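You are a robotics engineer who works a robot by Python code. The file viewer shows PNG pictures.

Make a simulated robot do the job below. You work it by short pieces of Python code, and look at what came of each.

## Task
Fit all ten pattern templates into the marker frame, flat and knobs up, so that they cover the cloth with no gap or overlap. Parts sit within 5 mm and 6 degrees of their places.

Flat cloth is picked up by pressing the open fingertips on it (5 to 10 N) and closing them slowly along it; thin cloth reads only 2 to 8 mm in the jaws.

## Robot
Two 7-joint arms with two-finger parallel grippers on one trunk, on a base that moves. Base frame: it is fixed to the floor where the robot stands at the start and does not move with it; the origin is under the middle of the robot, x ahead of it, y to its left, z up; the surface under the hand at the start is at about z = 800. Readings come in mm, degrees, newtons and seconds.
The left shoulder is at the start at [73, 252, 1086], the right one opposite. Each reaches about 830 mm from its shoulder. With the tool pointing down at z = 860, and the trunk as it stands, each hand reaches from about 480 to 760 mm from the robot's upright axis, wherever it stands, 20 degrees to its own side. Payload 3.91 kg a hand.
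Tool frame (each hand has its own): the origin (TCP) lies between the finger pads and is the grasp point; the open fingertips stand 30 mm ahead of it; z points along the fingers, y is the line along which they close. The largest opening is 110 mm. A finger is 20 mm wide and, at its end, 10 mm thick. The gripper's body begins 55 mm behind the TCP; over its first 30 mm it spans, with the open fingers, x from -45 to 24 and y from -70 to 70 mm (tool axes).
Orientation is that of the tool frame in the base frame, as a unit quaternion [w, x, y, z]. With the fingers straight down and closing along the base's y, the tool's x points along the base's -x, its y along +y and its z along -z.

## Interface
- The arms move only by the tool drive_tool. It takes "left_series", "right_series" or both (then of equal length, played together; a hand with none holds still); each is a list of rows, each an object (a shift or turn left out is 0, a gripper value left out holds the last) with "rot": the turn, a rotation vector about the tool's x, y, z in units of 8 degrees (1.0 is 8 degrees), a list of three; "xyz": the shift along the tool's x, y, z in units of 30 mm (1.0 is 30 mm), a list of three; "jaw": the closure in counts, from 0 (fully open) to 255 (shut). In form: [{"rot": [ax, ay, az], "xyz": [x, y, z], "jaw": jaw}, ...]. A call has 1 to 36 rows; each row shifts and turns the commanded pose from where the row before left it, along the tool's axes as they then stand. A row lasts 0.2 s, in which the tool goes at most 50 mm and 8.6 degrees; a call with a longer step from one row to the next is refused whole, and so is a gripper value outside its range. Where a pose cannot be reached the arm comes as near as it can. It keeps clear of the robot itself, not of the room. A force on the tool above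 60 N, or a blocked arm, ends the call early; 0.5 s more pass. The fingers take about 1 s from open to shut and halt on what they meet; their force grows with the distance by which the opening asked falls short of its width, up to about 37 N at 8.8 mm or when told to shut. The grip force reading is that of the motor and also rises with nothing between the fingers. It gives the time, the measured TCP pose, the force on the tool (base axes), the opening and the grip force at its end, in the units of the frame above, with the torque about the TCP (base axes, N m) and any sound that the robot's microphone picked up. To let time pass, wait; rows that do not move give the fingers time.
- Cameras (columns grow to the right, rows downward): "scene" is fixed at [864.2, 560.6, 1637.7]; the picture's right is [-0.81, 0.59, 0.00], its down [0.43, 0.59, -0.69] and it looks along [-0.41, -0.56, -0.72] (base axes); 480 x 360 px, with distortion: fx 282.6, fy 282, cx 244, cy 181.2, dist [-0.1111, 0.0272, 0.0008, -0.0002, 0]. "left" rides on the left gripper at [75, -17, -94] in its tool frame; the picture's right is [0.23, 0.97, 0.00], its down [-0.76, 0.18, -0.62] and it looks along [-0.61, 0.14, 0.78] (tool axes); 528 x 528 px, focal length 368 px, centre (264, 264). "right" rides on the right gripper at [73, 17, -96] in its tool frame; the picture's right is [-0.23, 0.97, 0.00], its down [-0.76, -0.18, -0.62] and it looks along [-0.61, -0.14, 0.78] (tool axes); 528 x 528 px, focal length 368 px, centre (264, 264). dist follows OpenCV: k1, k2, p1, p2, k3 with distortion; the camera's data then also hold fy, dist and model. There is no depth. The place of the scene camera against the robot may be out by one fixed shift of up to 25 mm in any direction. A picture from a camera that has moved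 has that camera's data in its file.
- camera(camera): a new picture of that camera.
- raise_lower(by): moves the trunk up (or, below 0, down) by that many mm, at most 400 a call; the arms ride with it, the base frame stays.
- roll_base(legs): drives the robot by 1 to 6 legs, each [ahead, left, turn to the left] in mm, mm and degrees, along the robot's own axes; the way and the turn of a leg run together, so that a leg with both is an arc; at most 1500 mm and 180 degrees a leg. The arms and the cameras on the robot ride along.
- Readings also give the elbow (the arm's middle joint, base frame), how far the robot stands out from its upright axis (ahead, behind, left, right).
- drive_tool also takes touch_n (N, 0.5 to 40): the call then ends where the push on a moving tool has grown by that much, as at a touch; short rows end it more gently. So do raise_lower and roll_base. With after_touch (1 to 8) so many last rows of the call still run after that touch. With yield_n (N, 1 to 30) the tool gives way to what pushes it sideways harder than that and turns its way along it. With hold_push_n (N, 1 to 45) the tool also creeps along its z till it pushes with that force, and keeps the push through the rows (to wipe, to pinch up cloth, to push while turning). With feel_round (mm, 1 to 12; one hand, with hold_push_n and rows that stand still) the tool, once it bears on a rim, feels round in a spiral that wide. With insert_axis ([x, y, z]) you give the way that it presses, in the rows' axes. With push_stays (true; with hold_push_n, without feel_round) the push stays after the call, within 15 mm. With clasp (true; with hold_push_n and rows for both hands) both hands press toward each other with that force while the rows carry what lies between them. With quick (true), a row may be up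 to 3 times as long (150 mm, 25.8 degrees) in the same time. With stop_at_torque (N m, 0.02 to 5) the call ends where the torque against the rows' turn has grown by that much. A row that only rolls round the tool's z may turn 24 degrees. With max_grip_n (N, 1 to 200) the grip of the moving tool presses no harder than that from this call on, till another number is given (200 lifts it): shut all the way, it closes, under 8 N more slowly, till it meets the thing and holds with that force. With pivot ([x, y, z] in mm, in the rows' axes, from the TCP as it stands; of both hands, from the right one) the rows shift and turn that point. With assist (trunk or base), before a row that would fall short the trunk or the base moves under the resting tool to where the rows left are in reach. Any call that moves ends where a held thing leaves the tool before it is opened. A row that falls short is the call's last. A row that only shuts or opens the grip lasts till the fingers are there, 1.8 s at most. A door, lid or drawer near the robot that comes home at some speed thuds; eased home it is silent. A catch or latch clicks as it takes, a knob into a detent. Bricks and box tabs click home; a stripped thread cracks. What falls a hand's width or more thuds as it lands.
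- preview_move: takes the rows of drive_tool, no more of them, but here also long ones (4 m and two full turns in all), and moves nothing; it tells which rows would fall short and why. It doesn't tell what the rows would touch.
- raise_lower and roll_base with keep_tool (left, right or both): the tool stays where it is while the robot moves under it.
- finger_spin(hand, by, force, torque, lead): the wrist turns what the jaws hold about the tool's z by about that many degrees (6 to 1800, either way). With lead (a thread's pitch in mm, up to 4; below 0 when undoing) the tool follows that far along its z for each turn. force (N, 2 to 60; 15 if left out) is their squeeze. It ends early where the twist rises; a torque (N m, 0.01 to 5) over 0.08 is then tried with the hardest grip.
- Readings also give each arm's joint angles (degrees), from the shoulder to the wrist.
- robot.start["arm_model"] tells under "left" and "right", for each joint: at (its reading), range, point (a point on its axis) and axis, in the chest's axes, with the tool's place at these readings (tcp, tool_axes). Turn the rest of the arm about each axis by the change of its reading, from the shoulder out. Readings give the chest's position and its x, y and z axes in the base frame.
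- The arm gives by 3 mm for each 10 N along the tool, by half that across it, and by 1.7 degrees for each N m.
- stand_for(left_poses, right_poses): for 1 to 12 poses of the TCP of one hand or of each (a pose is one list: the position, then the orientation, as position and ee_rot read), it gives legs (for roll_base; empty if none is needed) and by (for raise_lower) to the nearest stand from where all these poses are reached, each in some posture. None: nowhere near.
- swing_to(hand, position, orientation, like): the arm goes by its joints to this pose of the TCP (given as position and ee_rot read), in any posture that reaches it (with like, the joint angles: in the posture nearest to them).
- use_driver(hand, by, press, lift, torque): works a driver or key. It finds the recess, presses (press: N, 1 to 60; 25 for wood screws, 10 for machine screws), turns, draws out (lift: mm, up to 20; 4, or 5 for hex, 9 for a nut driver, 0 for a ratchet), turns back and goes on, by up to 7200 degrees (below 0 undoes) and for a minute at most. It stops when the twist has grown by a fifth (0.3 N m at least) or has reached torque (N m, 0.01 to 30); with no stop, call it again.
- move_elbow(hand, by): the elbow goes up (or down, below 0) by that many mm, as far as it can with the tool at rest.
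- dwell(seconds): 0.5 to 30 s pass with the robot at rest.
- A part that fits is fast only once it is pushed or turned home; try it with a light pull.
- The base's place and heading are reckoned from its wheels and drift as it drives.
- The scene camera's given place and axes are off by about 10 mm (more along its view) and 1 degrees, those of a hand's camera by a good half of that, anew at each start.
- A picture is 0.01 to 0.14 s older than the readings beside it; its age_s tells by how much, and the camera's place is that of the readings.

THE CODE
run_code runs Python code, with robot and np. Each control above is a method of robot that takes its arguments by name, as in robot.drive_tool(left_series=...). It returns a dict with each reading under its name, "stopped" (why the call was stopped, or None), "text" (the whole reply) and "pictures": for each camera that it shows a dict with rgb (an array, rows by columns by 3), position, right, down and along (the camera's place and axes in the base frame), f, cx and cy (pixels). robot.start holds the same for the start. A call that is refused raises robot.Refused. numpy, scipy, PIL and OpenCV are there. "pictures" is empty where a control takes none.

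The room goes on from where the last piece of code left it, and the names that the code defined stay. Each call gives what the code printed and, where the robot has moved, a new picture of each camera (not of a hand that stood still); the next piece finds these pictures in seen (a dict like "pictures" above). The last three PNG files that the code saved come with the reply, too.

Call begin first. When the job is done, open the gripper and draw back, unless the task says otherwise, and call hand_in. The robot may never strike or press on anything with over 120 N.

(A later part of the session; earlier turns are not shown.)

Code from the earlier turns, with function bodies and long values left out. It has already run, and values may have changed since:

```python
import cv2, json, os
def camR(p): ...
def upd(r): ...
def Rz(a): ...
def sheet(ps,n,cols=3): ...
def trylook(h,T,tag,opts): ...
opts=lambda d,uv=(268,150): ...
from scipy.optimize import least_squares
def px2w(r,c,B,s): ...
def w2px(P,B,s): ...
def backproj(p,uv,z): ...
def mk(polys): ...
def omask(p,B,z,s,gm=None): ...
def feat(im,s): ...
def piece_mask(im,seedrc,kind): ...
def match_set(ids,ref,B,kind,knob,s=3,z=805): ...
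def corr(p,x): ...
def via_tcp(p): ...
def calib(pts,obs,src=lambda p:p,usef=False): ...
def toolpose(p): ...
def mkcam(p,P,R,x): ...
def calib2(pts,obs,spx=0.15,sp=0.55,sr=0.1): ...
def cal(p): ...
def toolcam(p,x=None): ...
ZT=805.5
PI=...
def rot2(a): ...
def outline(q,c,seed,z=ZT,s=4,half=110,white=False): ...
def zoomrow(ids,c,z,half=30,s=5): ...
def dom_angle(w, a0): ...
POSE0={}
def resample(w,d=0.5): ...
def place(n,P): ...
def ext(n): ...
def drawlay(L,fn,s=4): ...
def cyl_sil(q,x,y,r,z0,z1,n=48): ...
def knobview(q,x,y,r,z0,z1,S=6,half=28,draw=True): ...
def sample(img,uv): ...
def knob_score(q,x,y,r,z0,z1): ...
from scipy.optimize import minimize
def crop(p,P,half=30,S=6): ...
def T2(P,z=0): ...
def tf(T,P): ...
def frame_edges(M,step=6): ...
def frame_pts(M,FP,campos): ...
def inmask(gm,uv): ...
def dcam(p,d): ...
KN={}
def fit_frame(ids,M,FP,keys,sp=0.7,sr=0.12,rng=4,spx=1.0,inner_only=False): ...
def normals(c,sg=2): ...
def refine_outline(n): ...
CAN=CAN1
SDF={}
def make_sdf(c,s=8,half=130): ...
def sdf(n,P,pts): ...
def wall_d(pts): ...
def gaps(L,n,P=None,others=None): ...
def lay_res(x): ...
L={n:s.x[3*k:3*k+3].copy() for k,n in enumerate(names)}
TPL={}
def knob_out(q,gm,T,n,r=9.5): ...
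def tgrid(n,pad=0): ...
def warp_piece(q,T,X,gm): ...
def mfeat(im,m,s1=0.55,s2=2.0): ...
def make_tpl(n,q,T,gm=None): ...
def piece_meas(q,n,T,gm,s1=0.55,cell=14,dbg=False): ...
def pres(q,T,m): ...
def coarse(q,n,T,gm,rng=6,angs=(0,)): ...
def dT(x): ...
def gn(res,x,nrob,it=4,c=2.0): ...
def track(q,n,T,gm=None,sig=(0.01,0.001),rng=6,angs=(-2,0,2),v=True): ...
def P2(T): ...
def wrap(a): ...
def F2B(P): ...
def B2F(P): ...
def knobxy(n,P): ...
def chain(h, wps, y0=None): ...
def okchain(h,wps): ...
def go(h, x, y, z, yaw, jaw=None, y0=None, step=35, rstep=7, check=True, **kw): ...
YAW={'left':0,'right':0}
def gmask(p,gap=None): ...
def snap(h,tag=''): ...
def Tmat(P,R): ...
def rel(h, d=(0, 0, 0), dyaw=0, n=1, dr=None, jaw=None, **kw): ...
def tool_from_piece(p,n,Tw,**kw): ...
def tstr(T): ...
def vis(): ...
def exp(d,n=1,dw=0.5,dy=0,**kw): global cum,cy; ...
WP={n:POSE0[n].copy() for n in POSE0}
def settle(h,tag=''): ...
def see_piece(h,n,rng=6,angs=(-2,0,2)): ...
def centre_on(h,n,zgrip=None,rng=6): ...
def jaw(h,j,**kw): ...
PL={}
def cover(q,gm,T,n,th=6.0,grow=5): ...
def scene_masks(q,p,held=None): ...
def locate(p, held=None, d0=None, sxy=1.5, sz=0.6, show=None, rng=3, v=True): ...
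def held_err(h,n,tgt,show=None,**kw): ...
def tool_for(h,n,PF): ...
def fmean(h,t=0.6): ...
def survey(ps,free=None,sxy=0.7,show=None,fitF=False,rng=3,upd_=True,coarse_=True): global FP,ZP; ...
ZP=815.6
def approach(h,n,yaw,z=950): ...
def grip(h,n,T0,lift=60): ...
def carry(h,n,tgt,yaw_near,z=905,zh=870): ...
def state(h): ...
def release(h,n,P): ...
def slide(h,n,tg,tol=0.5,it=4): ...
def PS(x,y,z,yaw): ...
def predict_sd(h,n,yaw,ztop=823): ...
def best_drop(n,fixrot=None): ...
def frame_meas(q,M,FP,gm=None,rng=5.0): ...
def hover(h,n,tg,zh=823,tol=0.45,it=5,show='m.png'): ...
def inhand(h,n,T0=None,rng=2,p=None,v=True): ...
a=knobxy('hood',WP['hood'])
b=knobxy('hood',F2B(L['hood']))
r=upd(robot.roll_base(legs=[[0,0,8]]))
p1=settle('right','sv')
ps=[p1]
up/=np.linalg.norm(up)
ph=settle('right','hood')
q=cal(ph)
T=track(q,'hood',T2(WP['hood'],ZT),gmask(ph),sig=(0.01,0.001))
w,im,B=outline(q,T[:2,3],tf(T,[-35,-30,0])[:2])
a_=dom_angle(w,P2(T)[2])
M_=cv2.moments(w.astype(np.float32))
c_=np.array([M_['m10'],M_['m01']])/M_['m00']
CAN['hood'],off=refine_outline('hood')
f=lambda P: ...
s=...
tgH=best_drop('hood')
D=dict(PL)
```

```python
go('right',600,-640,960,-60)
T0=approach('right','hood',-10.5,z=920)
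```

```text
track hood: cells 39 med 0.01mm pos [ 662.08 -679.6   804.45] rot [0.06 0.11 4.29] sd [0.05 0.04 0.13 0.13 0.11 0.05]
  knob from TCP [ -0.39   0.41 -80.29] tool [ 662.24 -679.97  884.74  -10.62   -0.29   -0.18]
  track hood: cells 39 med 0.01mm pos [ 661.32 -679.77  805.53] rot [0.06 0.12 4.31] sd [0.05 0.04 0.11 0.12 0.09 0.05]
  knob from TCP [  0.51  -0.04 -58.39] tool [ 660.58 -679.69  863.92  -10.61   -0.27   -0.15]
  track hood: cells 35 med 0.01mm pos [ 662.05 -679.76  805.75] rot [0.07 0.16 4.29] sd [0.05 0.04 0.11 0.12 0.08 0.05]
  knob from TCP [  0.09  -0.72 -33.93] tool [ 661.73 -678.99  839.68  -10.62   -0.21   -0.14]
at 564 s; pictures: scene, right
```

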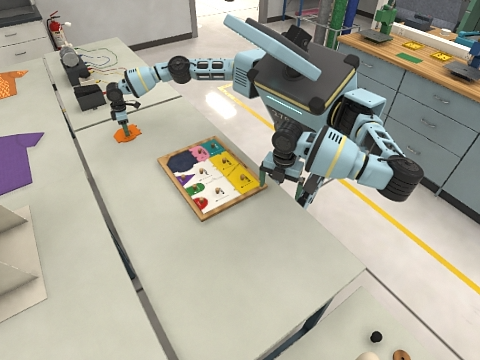

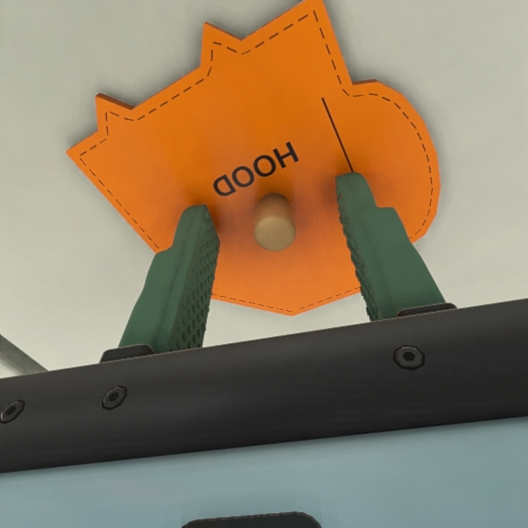

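```python
INSIG=(1,0.8)
def hover(h,n,tg,zh=822,tol=0.45,it=6,show='m.png'):
    e,z,tl,P=held_err(h,n,tg)
    for k in range(it):
        dr=np.r_[np.where(np.abs(tl)>0.45,-tl,0),-e[2] if abs(e[2])>0.29 else 0]
        sh=np.cross(np.radians(dr),[0,0,-34.5])[:2]
        dz=zh-z if abs(zh-z)>1.0 else 0
        if np.hypot(*e[:2])<tol and not dr.any() and dz==0: break
        g=1.0 if k<2 else 0.7
        rel(h,(-g*e[0]-sh[0],-g*e[1]-sh[1],dz),dr=dr,n=max(1,int(abs(dz)/4)),touch_n=4 if z<830 else 10)
        e,z,tl,P=held_err(h,n,tg,show=show)
    print('  hover off nominal',np.round(P-L[n],2),{m:float(round(float(d.min()),2)) for m,d in gaps(PL,n,P).items() if d.min()<4})
    return e,z,tl,P
grip('right','hood',T0)
tg=L['hood']+[-0.3,-0.15,0.05]
carry('right','hood',tg,-15,zh=872)
e,z,tl,P=hover('right','hood',tg,zh=822.5,tol=0.5)
```

```text
track hood: cells 39 med 0.01mm pos [-0.28 -0.55 33.99] rot [-179.73   -0.38  165.11] sd [0.05 0.04 0.09 0.12 0.12 0.05]
  in hand [  0.28  -0.55 -33.99] rot zyx [14.89  0.38  0.27] gap 14.6 grip 21.7 F [0.08, 0.38, 0.35]
  track hood: cells 39 med 0.01mm pos [-0.28 -0.55 33.99] rot [-179.73   -0.38  165.12] sd [0.05 0.04 0.09 0.12 0.12 0.05]
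  in hand [  0.28  -0.55 -33.99] rot zyx [14.88  0.38  0.27] gap 14.6 grip 22.3 F [0.04, 0.07, -0.78]
  locate: inner 0 outer 15 {'collar': 10, 'front': 15, 'gusset': 7} d [ 0.69  0.4  -0.39  0.04 -0.04 -0.04] sd [0.13 0.14 0.13 0.1  0.09 0.05] med 0.15
  hood err [0.39 0.94 0.08] top z 836.83 tilt [ 0.35 -0.11] F [0.18, -0.05, -1.08]
  locate: inner 0 outer 13 {'collar': 10, 'front': 18, 'gusset': 7} d [-0.06 -0.1  -0.54  0.04 -0.06 -0.02] sd [0.13 0.12 0.12 0.1  0.09 0.06] med 0.16
  hood err [ 0.08 -0.59  0.07] top z 822.54 tilt [ 0.33 -0.12] F [-0.26, 0.17, -0.99]
  locate: inner 0 outer 12 {'collar': 10, 'front': 17, 'gusset': 8} d [ 0.82  1.2  -0.88  0.03 -0.06 -0.05] sd [0.13 0.13 0.12 0.1  0.09 0.06] med 0.15
  hood err [-0.12  0.79  0.07] top z 822.3 tilt [ 0.37 -0.09] F [-0.15, 0.12, -1.07]
  locate: inner 0 outer 13 {'collar': 10, 'front': 18, 'gusset': 7} d [ 0.55  0.52  0.41  0.06 -0.07 -0.04] sd [0.12 0.12 0.12 0.09 0.09 0.06] med 0.15
  hood err [ 0.12 -0.66  0.06] top z 822.97 tilt [ 0.35 -0.11] F [-0.08, -0.13, -0.64]
  locate: inner 0 outer 13 {'collar': 10, 'front': 18, 'gusset': 8} d [ 0.71  0.41  0.09  0.05 -0.06 -0.08] sd [0.13 0.12 0.12 0.09 0.09 0.06] med 0.14
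  hood err [ 0.09 -0.02  0.06] top z 822.61 tilt [ 0.35 -0.13] F [-0.16, -0.12, -0.78]
  hover off nominal [-0.21 -0.17  0.11] {'wall': 0.58, 'collar': 1.05, 'front': 0.83}
at 578 s; pictures: scene, right, m.png
```

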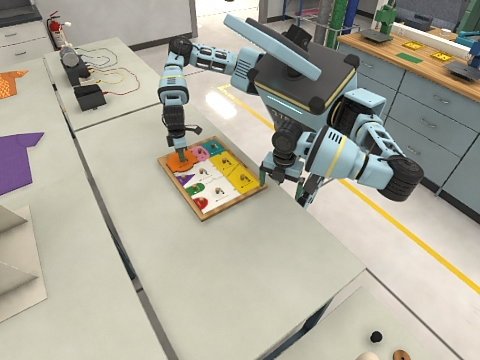

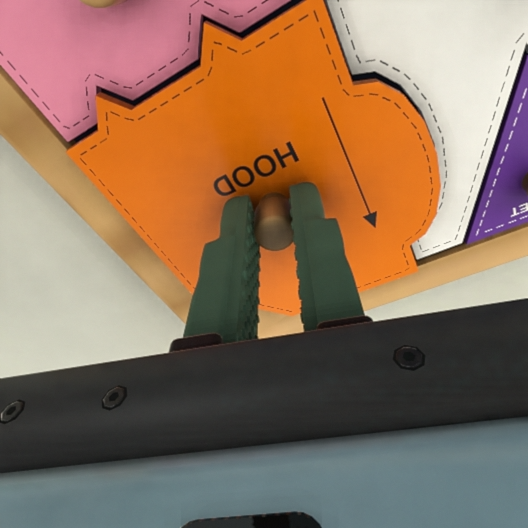

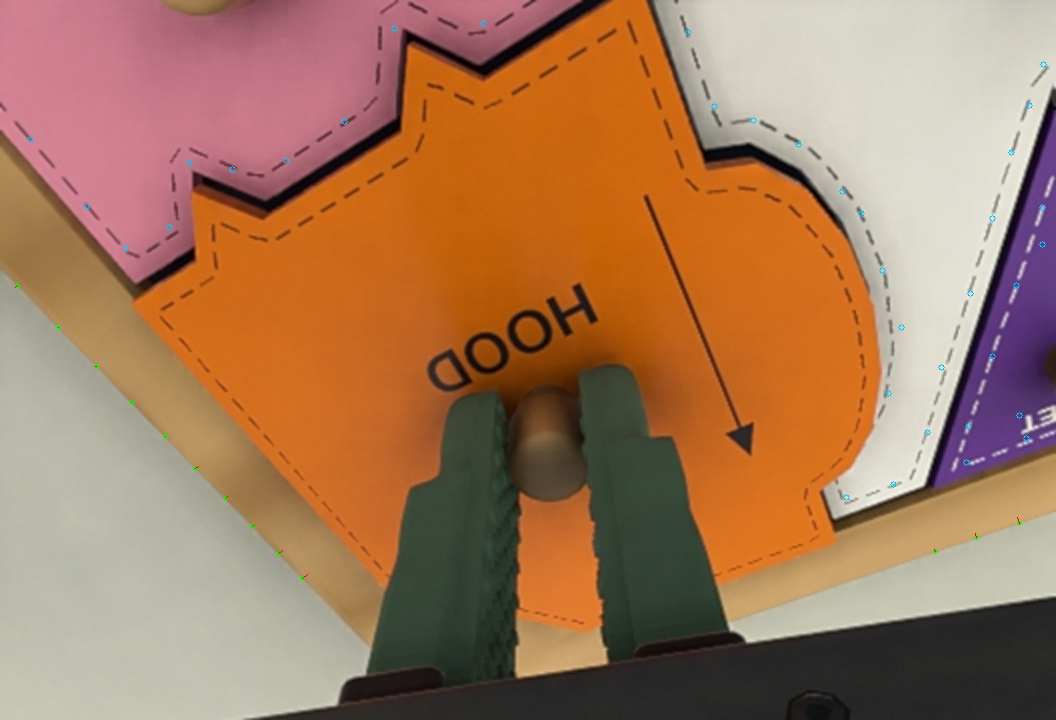

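```python
r=rel('right',(0,0,-7.8),n=11,touch_n=4)
e,z,tl,P=held_err('right','hood',L['hood']); state('right')
```

```text
locate: inner 0 outer 11 {'collar': 8, 'front': 19, 'gusset': 6} d [ 0.11 -0.2   0.38  0.06 -0.12 -0.06] sd [0.1  0.1  0.11 0.09 0.09 0.05] med 0.18
  hood err [-0.29 -0.27  0.09] top z 815.61 tilt [0.33 0.01] F [-0.12, -0.22, -0.23]
   F [ 0.16  0.14 -0.01] M [-0.07, -0.01, 0.0]
at 583 s; pictures: scene, right
```

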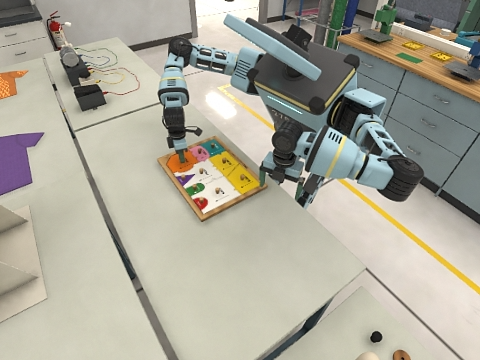

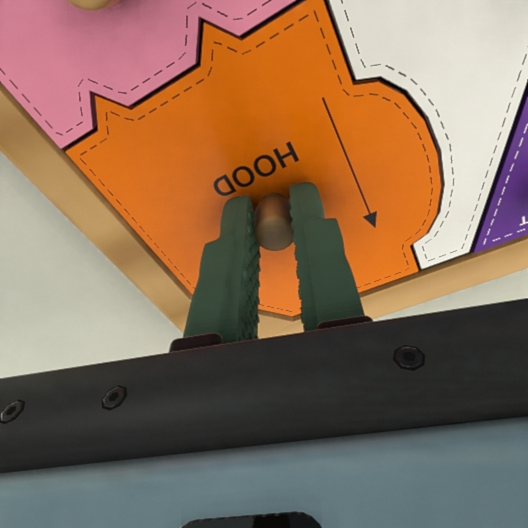

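```python
release('right','hood',P)
ps=[]
for w in [(520,-315,970,0),(490,-290,985,80),(390,-300,990,10),(480,-300,985,-80)]:
    try: go('right',*w,jaw=0); ps.append(settle('right','fin'))
    except RuntimeError as e: print(w,str(e)[:100])
go('right',430,-520,1020,0)
for w in [(380,-100,990,0),(500,-110,980,0),(500,-120,985,170),(480,-120,985,90)]:
    try: go('left',*w,jaw=0); ps.append(settle('left','fin'))
    except RuntimeError as e: print(w,str(e)[:100])
go('left',400,150,1020,10)
qs=survey(ps,fitF=True,show='m.png')
for n in PL:
    R_=[]
    for p,q in zip(ps,qs):
        gm=gmask(p)
        for m in PL: gm=knob_out(q,gm,T2(F2B(PL[m]),ZP),m)
        T=T2(F2B(PL[n]),ZP); k=len(piece_meas(q,n,T,gm))
        if k<(9 if n in('gusset','facing','pocket') else 22): continue
        T=track(q,n,T,gm,sig=(5,3),rng=0,v=False); R_.append([T[2,3],np.degrees(np.arccos(T[2,2]))])
    print(n,len(R_),'top z, tilt (median)',np.round(np.median(R_,0),2))
```

```text
slvB off nominal [-1.04  1.36  0.01] sd [0.15 0.12 0.05]
   yoke off nominal [-0.98 -1.33 -0.05] sd [0.13 0.12 0.06]
   collar off nominal [-1.01 -0.93 -0.1 ] sd [0.13 0.1  0.06]
   back off nominal [-0.58  0.76 -0.2 ] sd [0.15 0.09 0.05]
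   pocket off nominal [0.69 0.58 0.02] sd [0.12 0.11 0.08]
   slvA off nominal [-0.85 -0.3   0.25] sd [0.11 0.11 0.05]
   front off nominal [-1.1   0.52  0.16] sd [0.1  0.09 0.04]
   gusset off nominal [0.67 0.97 0.41] sd [0.11 0.12 0.11]
   facing off nominal [-0.56  1.18 -0.09] sd [0.16 0.13 0.17]
   hood off nominal [ 0.08 -0.37  0.13] sd [0.13 0.1  0.05]
   FP [ 469.51 -199.02   -0.3 ] [0.28 0.27 0.06] ZP 815.11 med 0.18
    pic 193 35 {'collar': 12, 'pocket': 7, 'front': 40, 'gusset': 9, 'hood': 47} [-0.5  -0.55 -0.23 -0.05 -0.08 -0.15]
    pic 194 25 {'slvB': 6, 'yoke': 16, 'collar': 19, 'back': 23, 'pocket': 17, 'slvA': 35, 'front': 65, 'gusset': 11, 'hood': 42} [-0.5  -0.53 -0.23  0.14 -0.09 -0.15]
    pic 195 29 {'slvB': 11, 'yoke': 42, 'collar': 30, 'back': 2, 'pocket': 7, 'slvA': 46, 'front': 48, 'gusset': 9, 'hood': 47} [-0.55  0.12 -0.45  0.06 -0.08 -0.13]
    pic 196 47 {'yoke': 39, 'collar': 31, 'slvA': 17, 'front': 21, 'gusset': 1, 'hood': 45} [ 0.37 -0.31  0.85 -0.    0.   -0.06]
    pic 197 26 {'slvB': 48, 'yoke': 3, 'collar': 4, 'back': 55, 'pocket': 16, 'slvA': 36, 'front': 32, 'gusset': 6, 'facing': 4} [ 1.41  0.17  0.84 -0.08  0.11  0.16]
    pic 198 41 {'slvB': 3, 'back': 54, 'pocket': 20, 'front': 49, 'gusset': 4, 'facing': 10, 'hood': 7} [ 0.43  0.32 -1.25 -0.23  0.03  0.23]
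    pic 199 34 {'slvB': 48, 'yoke': 6, 'collar': 17, 'back': 41, 'pocket': 10, 'slvA': 37, 'front': 53, 'gusset': 3, 'hood': 12} [-1.31 -0.05 -1.26  0.06  0.    0.15]
    pic 200 43 {'slvB': 44, 'back': 55, 'pocket': 15, 'slvA': 22, 'front': 14, 'facing': 8} [ 0.65  0.83 -0.65 -0.    0.15  0.19]
   gaps slvB {'wall': -0.85, 'back': 0.67, 'slvA': 1.83}
   gaps yoke {'wall': -0.77, 'collar': -0.28, 'slvA': 1.07}
   gaps collar {'wall': -0.56, 'yoke': -0.31, 'slvA': 1.46, 'front': 1.46, 'hood': 1.09}
   gaps back {'wall': -0.18, 'slvB': 0.64, 'pocket': 0.55, 'slvA': 1.14, 'front': 0.58, 'facing': -0.11}
   gaps pocket {'wall': -0.1, 'back': 0.59, 'front': 0.46}
   gaps slvA {'wall': -0.39, 'slvB': 1.84, 'yoke': 1.04, 'collar': 1.42, 'back': 1.2, 'front': -0.09}
   gaps front {'wall': 1.2, 'collar': 1.46, 'back': 0.6, 'pocket': 0.46, 'slvA': -0.04, 'gusset': 0.96, 'hood': 0.91}
   gaps gusset {'wall': -0.42, 'front': 0.94}
   gaps facing {'wall': 0.78, 'back': -0.1}
   gaps hood {'wall': 0.38, 'collar': 1.12, 'front': 0.91}
slvB 3 top z, tilt (median) [814.59   0.11]
yoke 2 top z, tilt (median) [815.12   0.19]
collar 2 top z, tilt (median) [815.92   0.28]
back 5 top z, tilt (median) [816.19   0.14]
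pocket 5 top z, tilt (median) [815.1   0.4]
slvA 5 top z, tilt (median) [815.07   0.09]
front 6 top z, tilt (median) [814.85   0.08]
gusset 3 top z, tilt (median) [814.29   0.49]
facing 1 top z, tilt (median) [813.98   0.1 ]
hood 4 top z, tilt (median) [815.14   0.11]
at 616 s; pictures: scene, right, left, m.png
```

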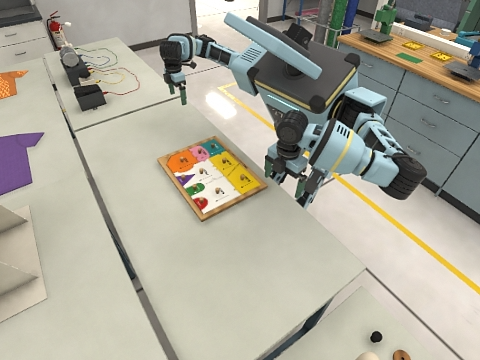

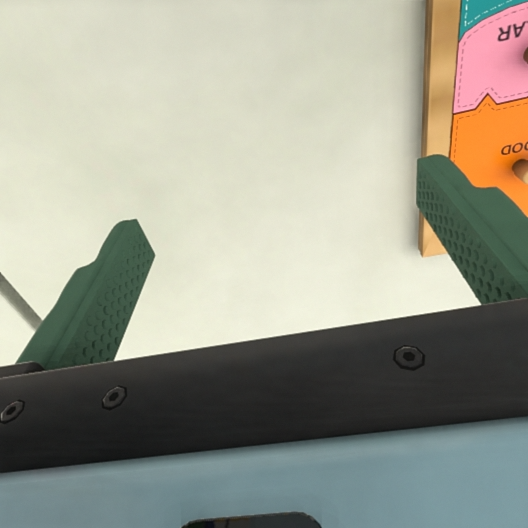

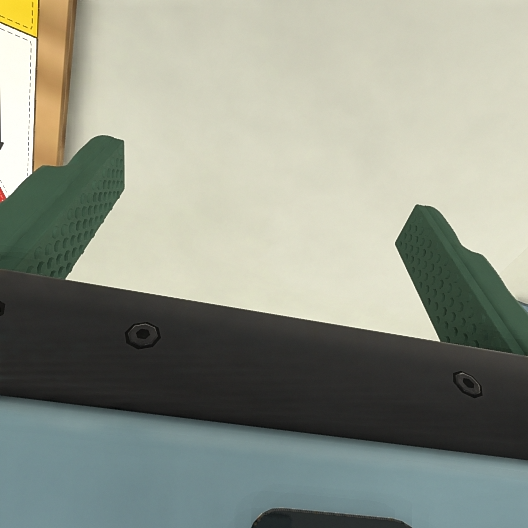

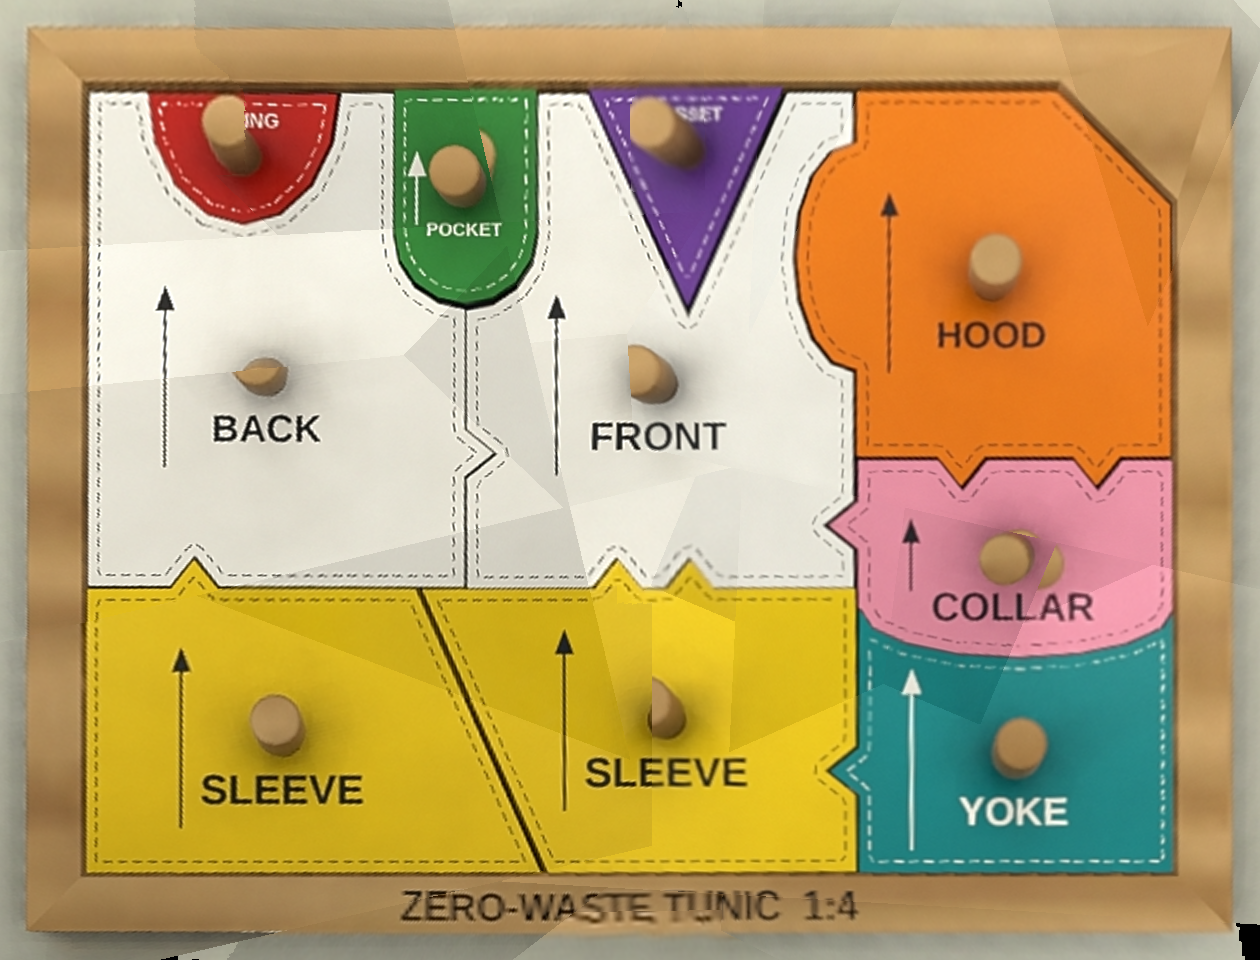

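Request:
hand_in()

```text
Handed in.
```

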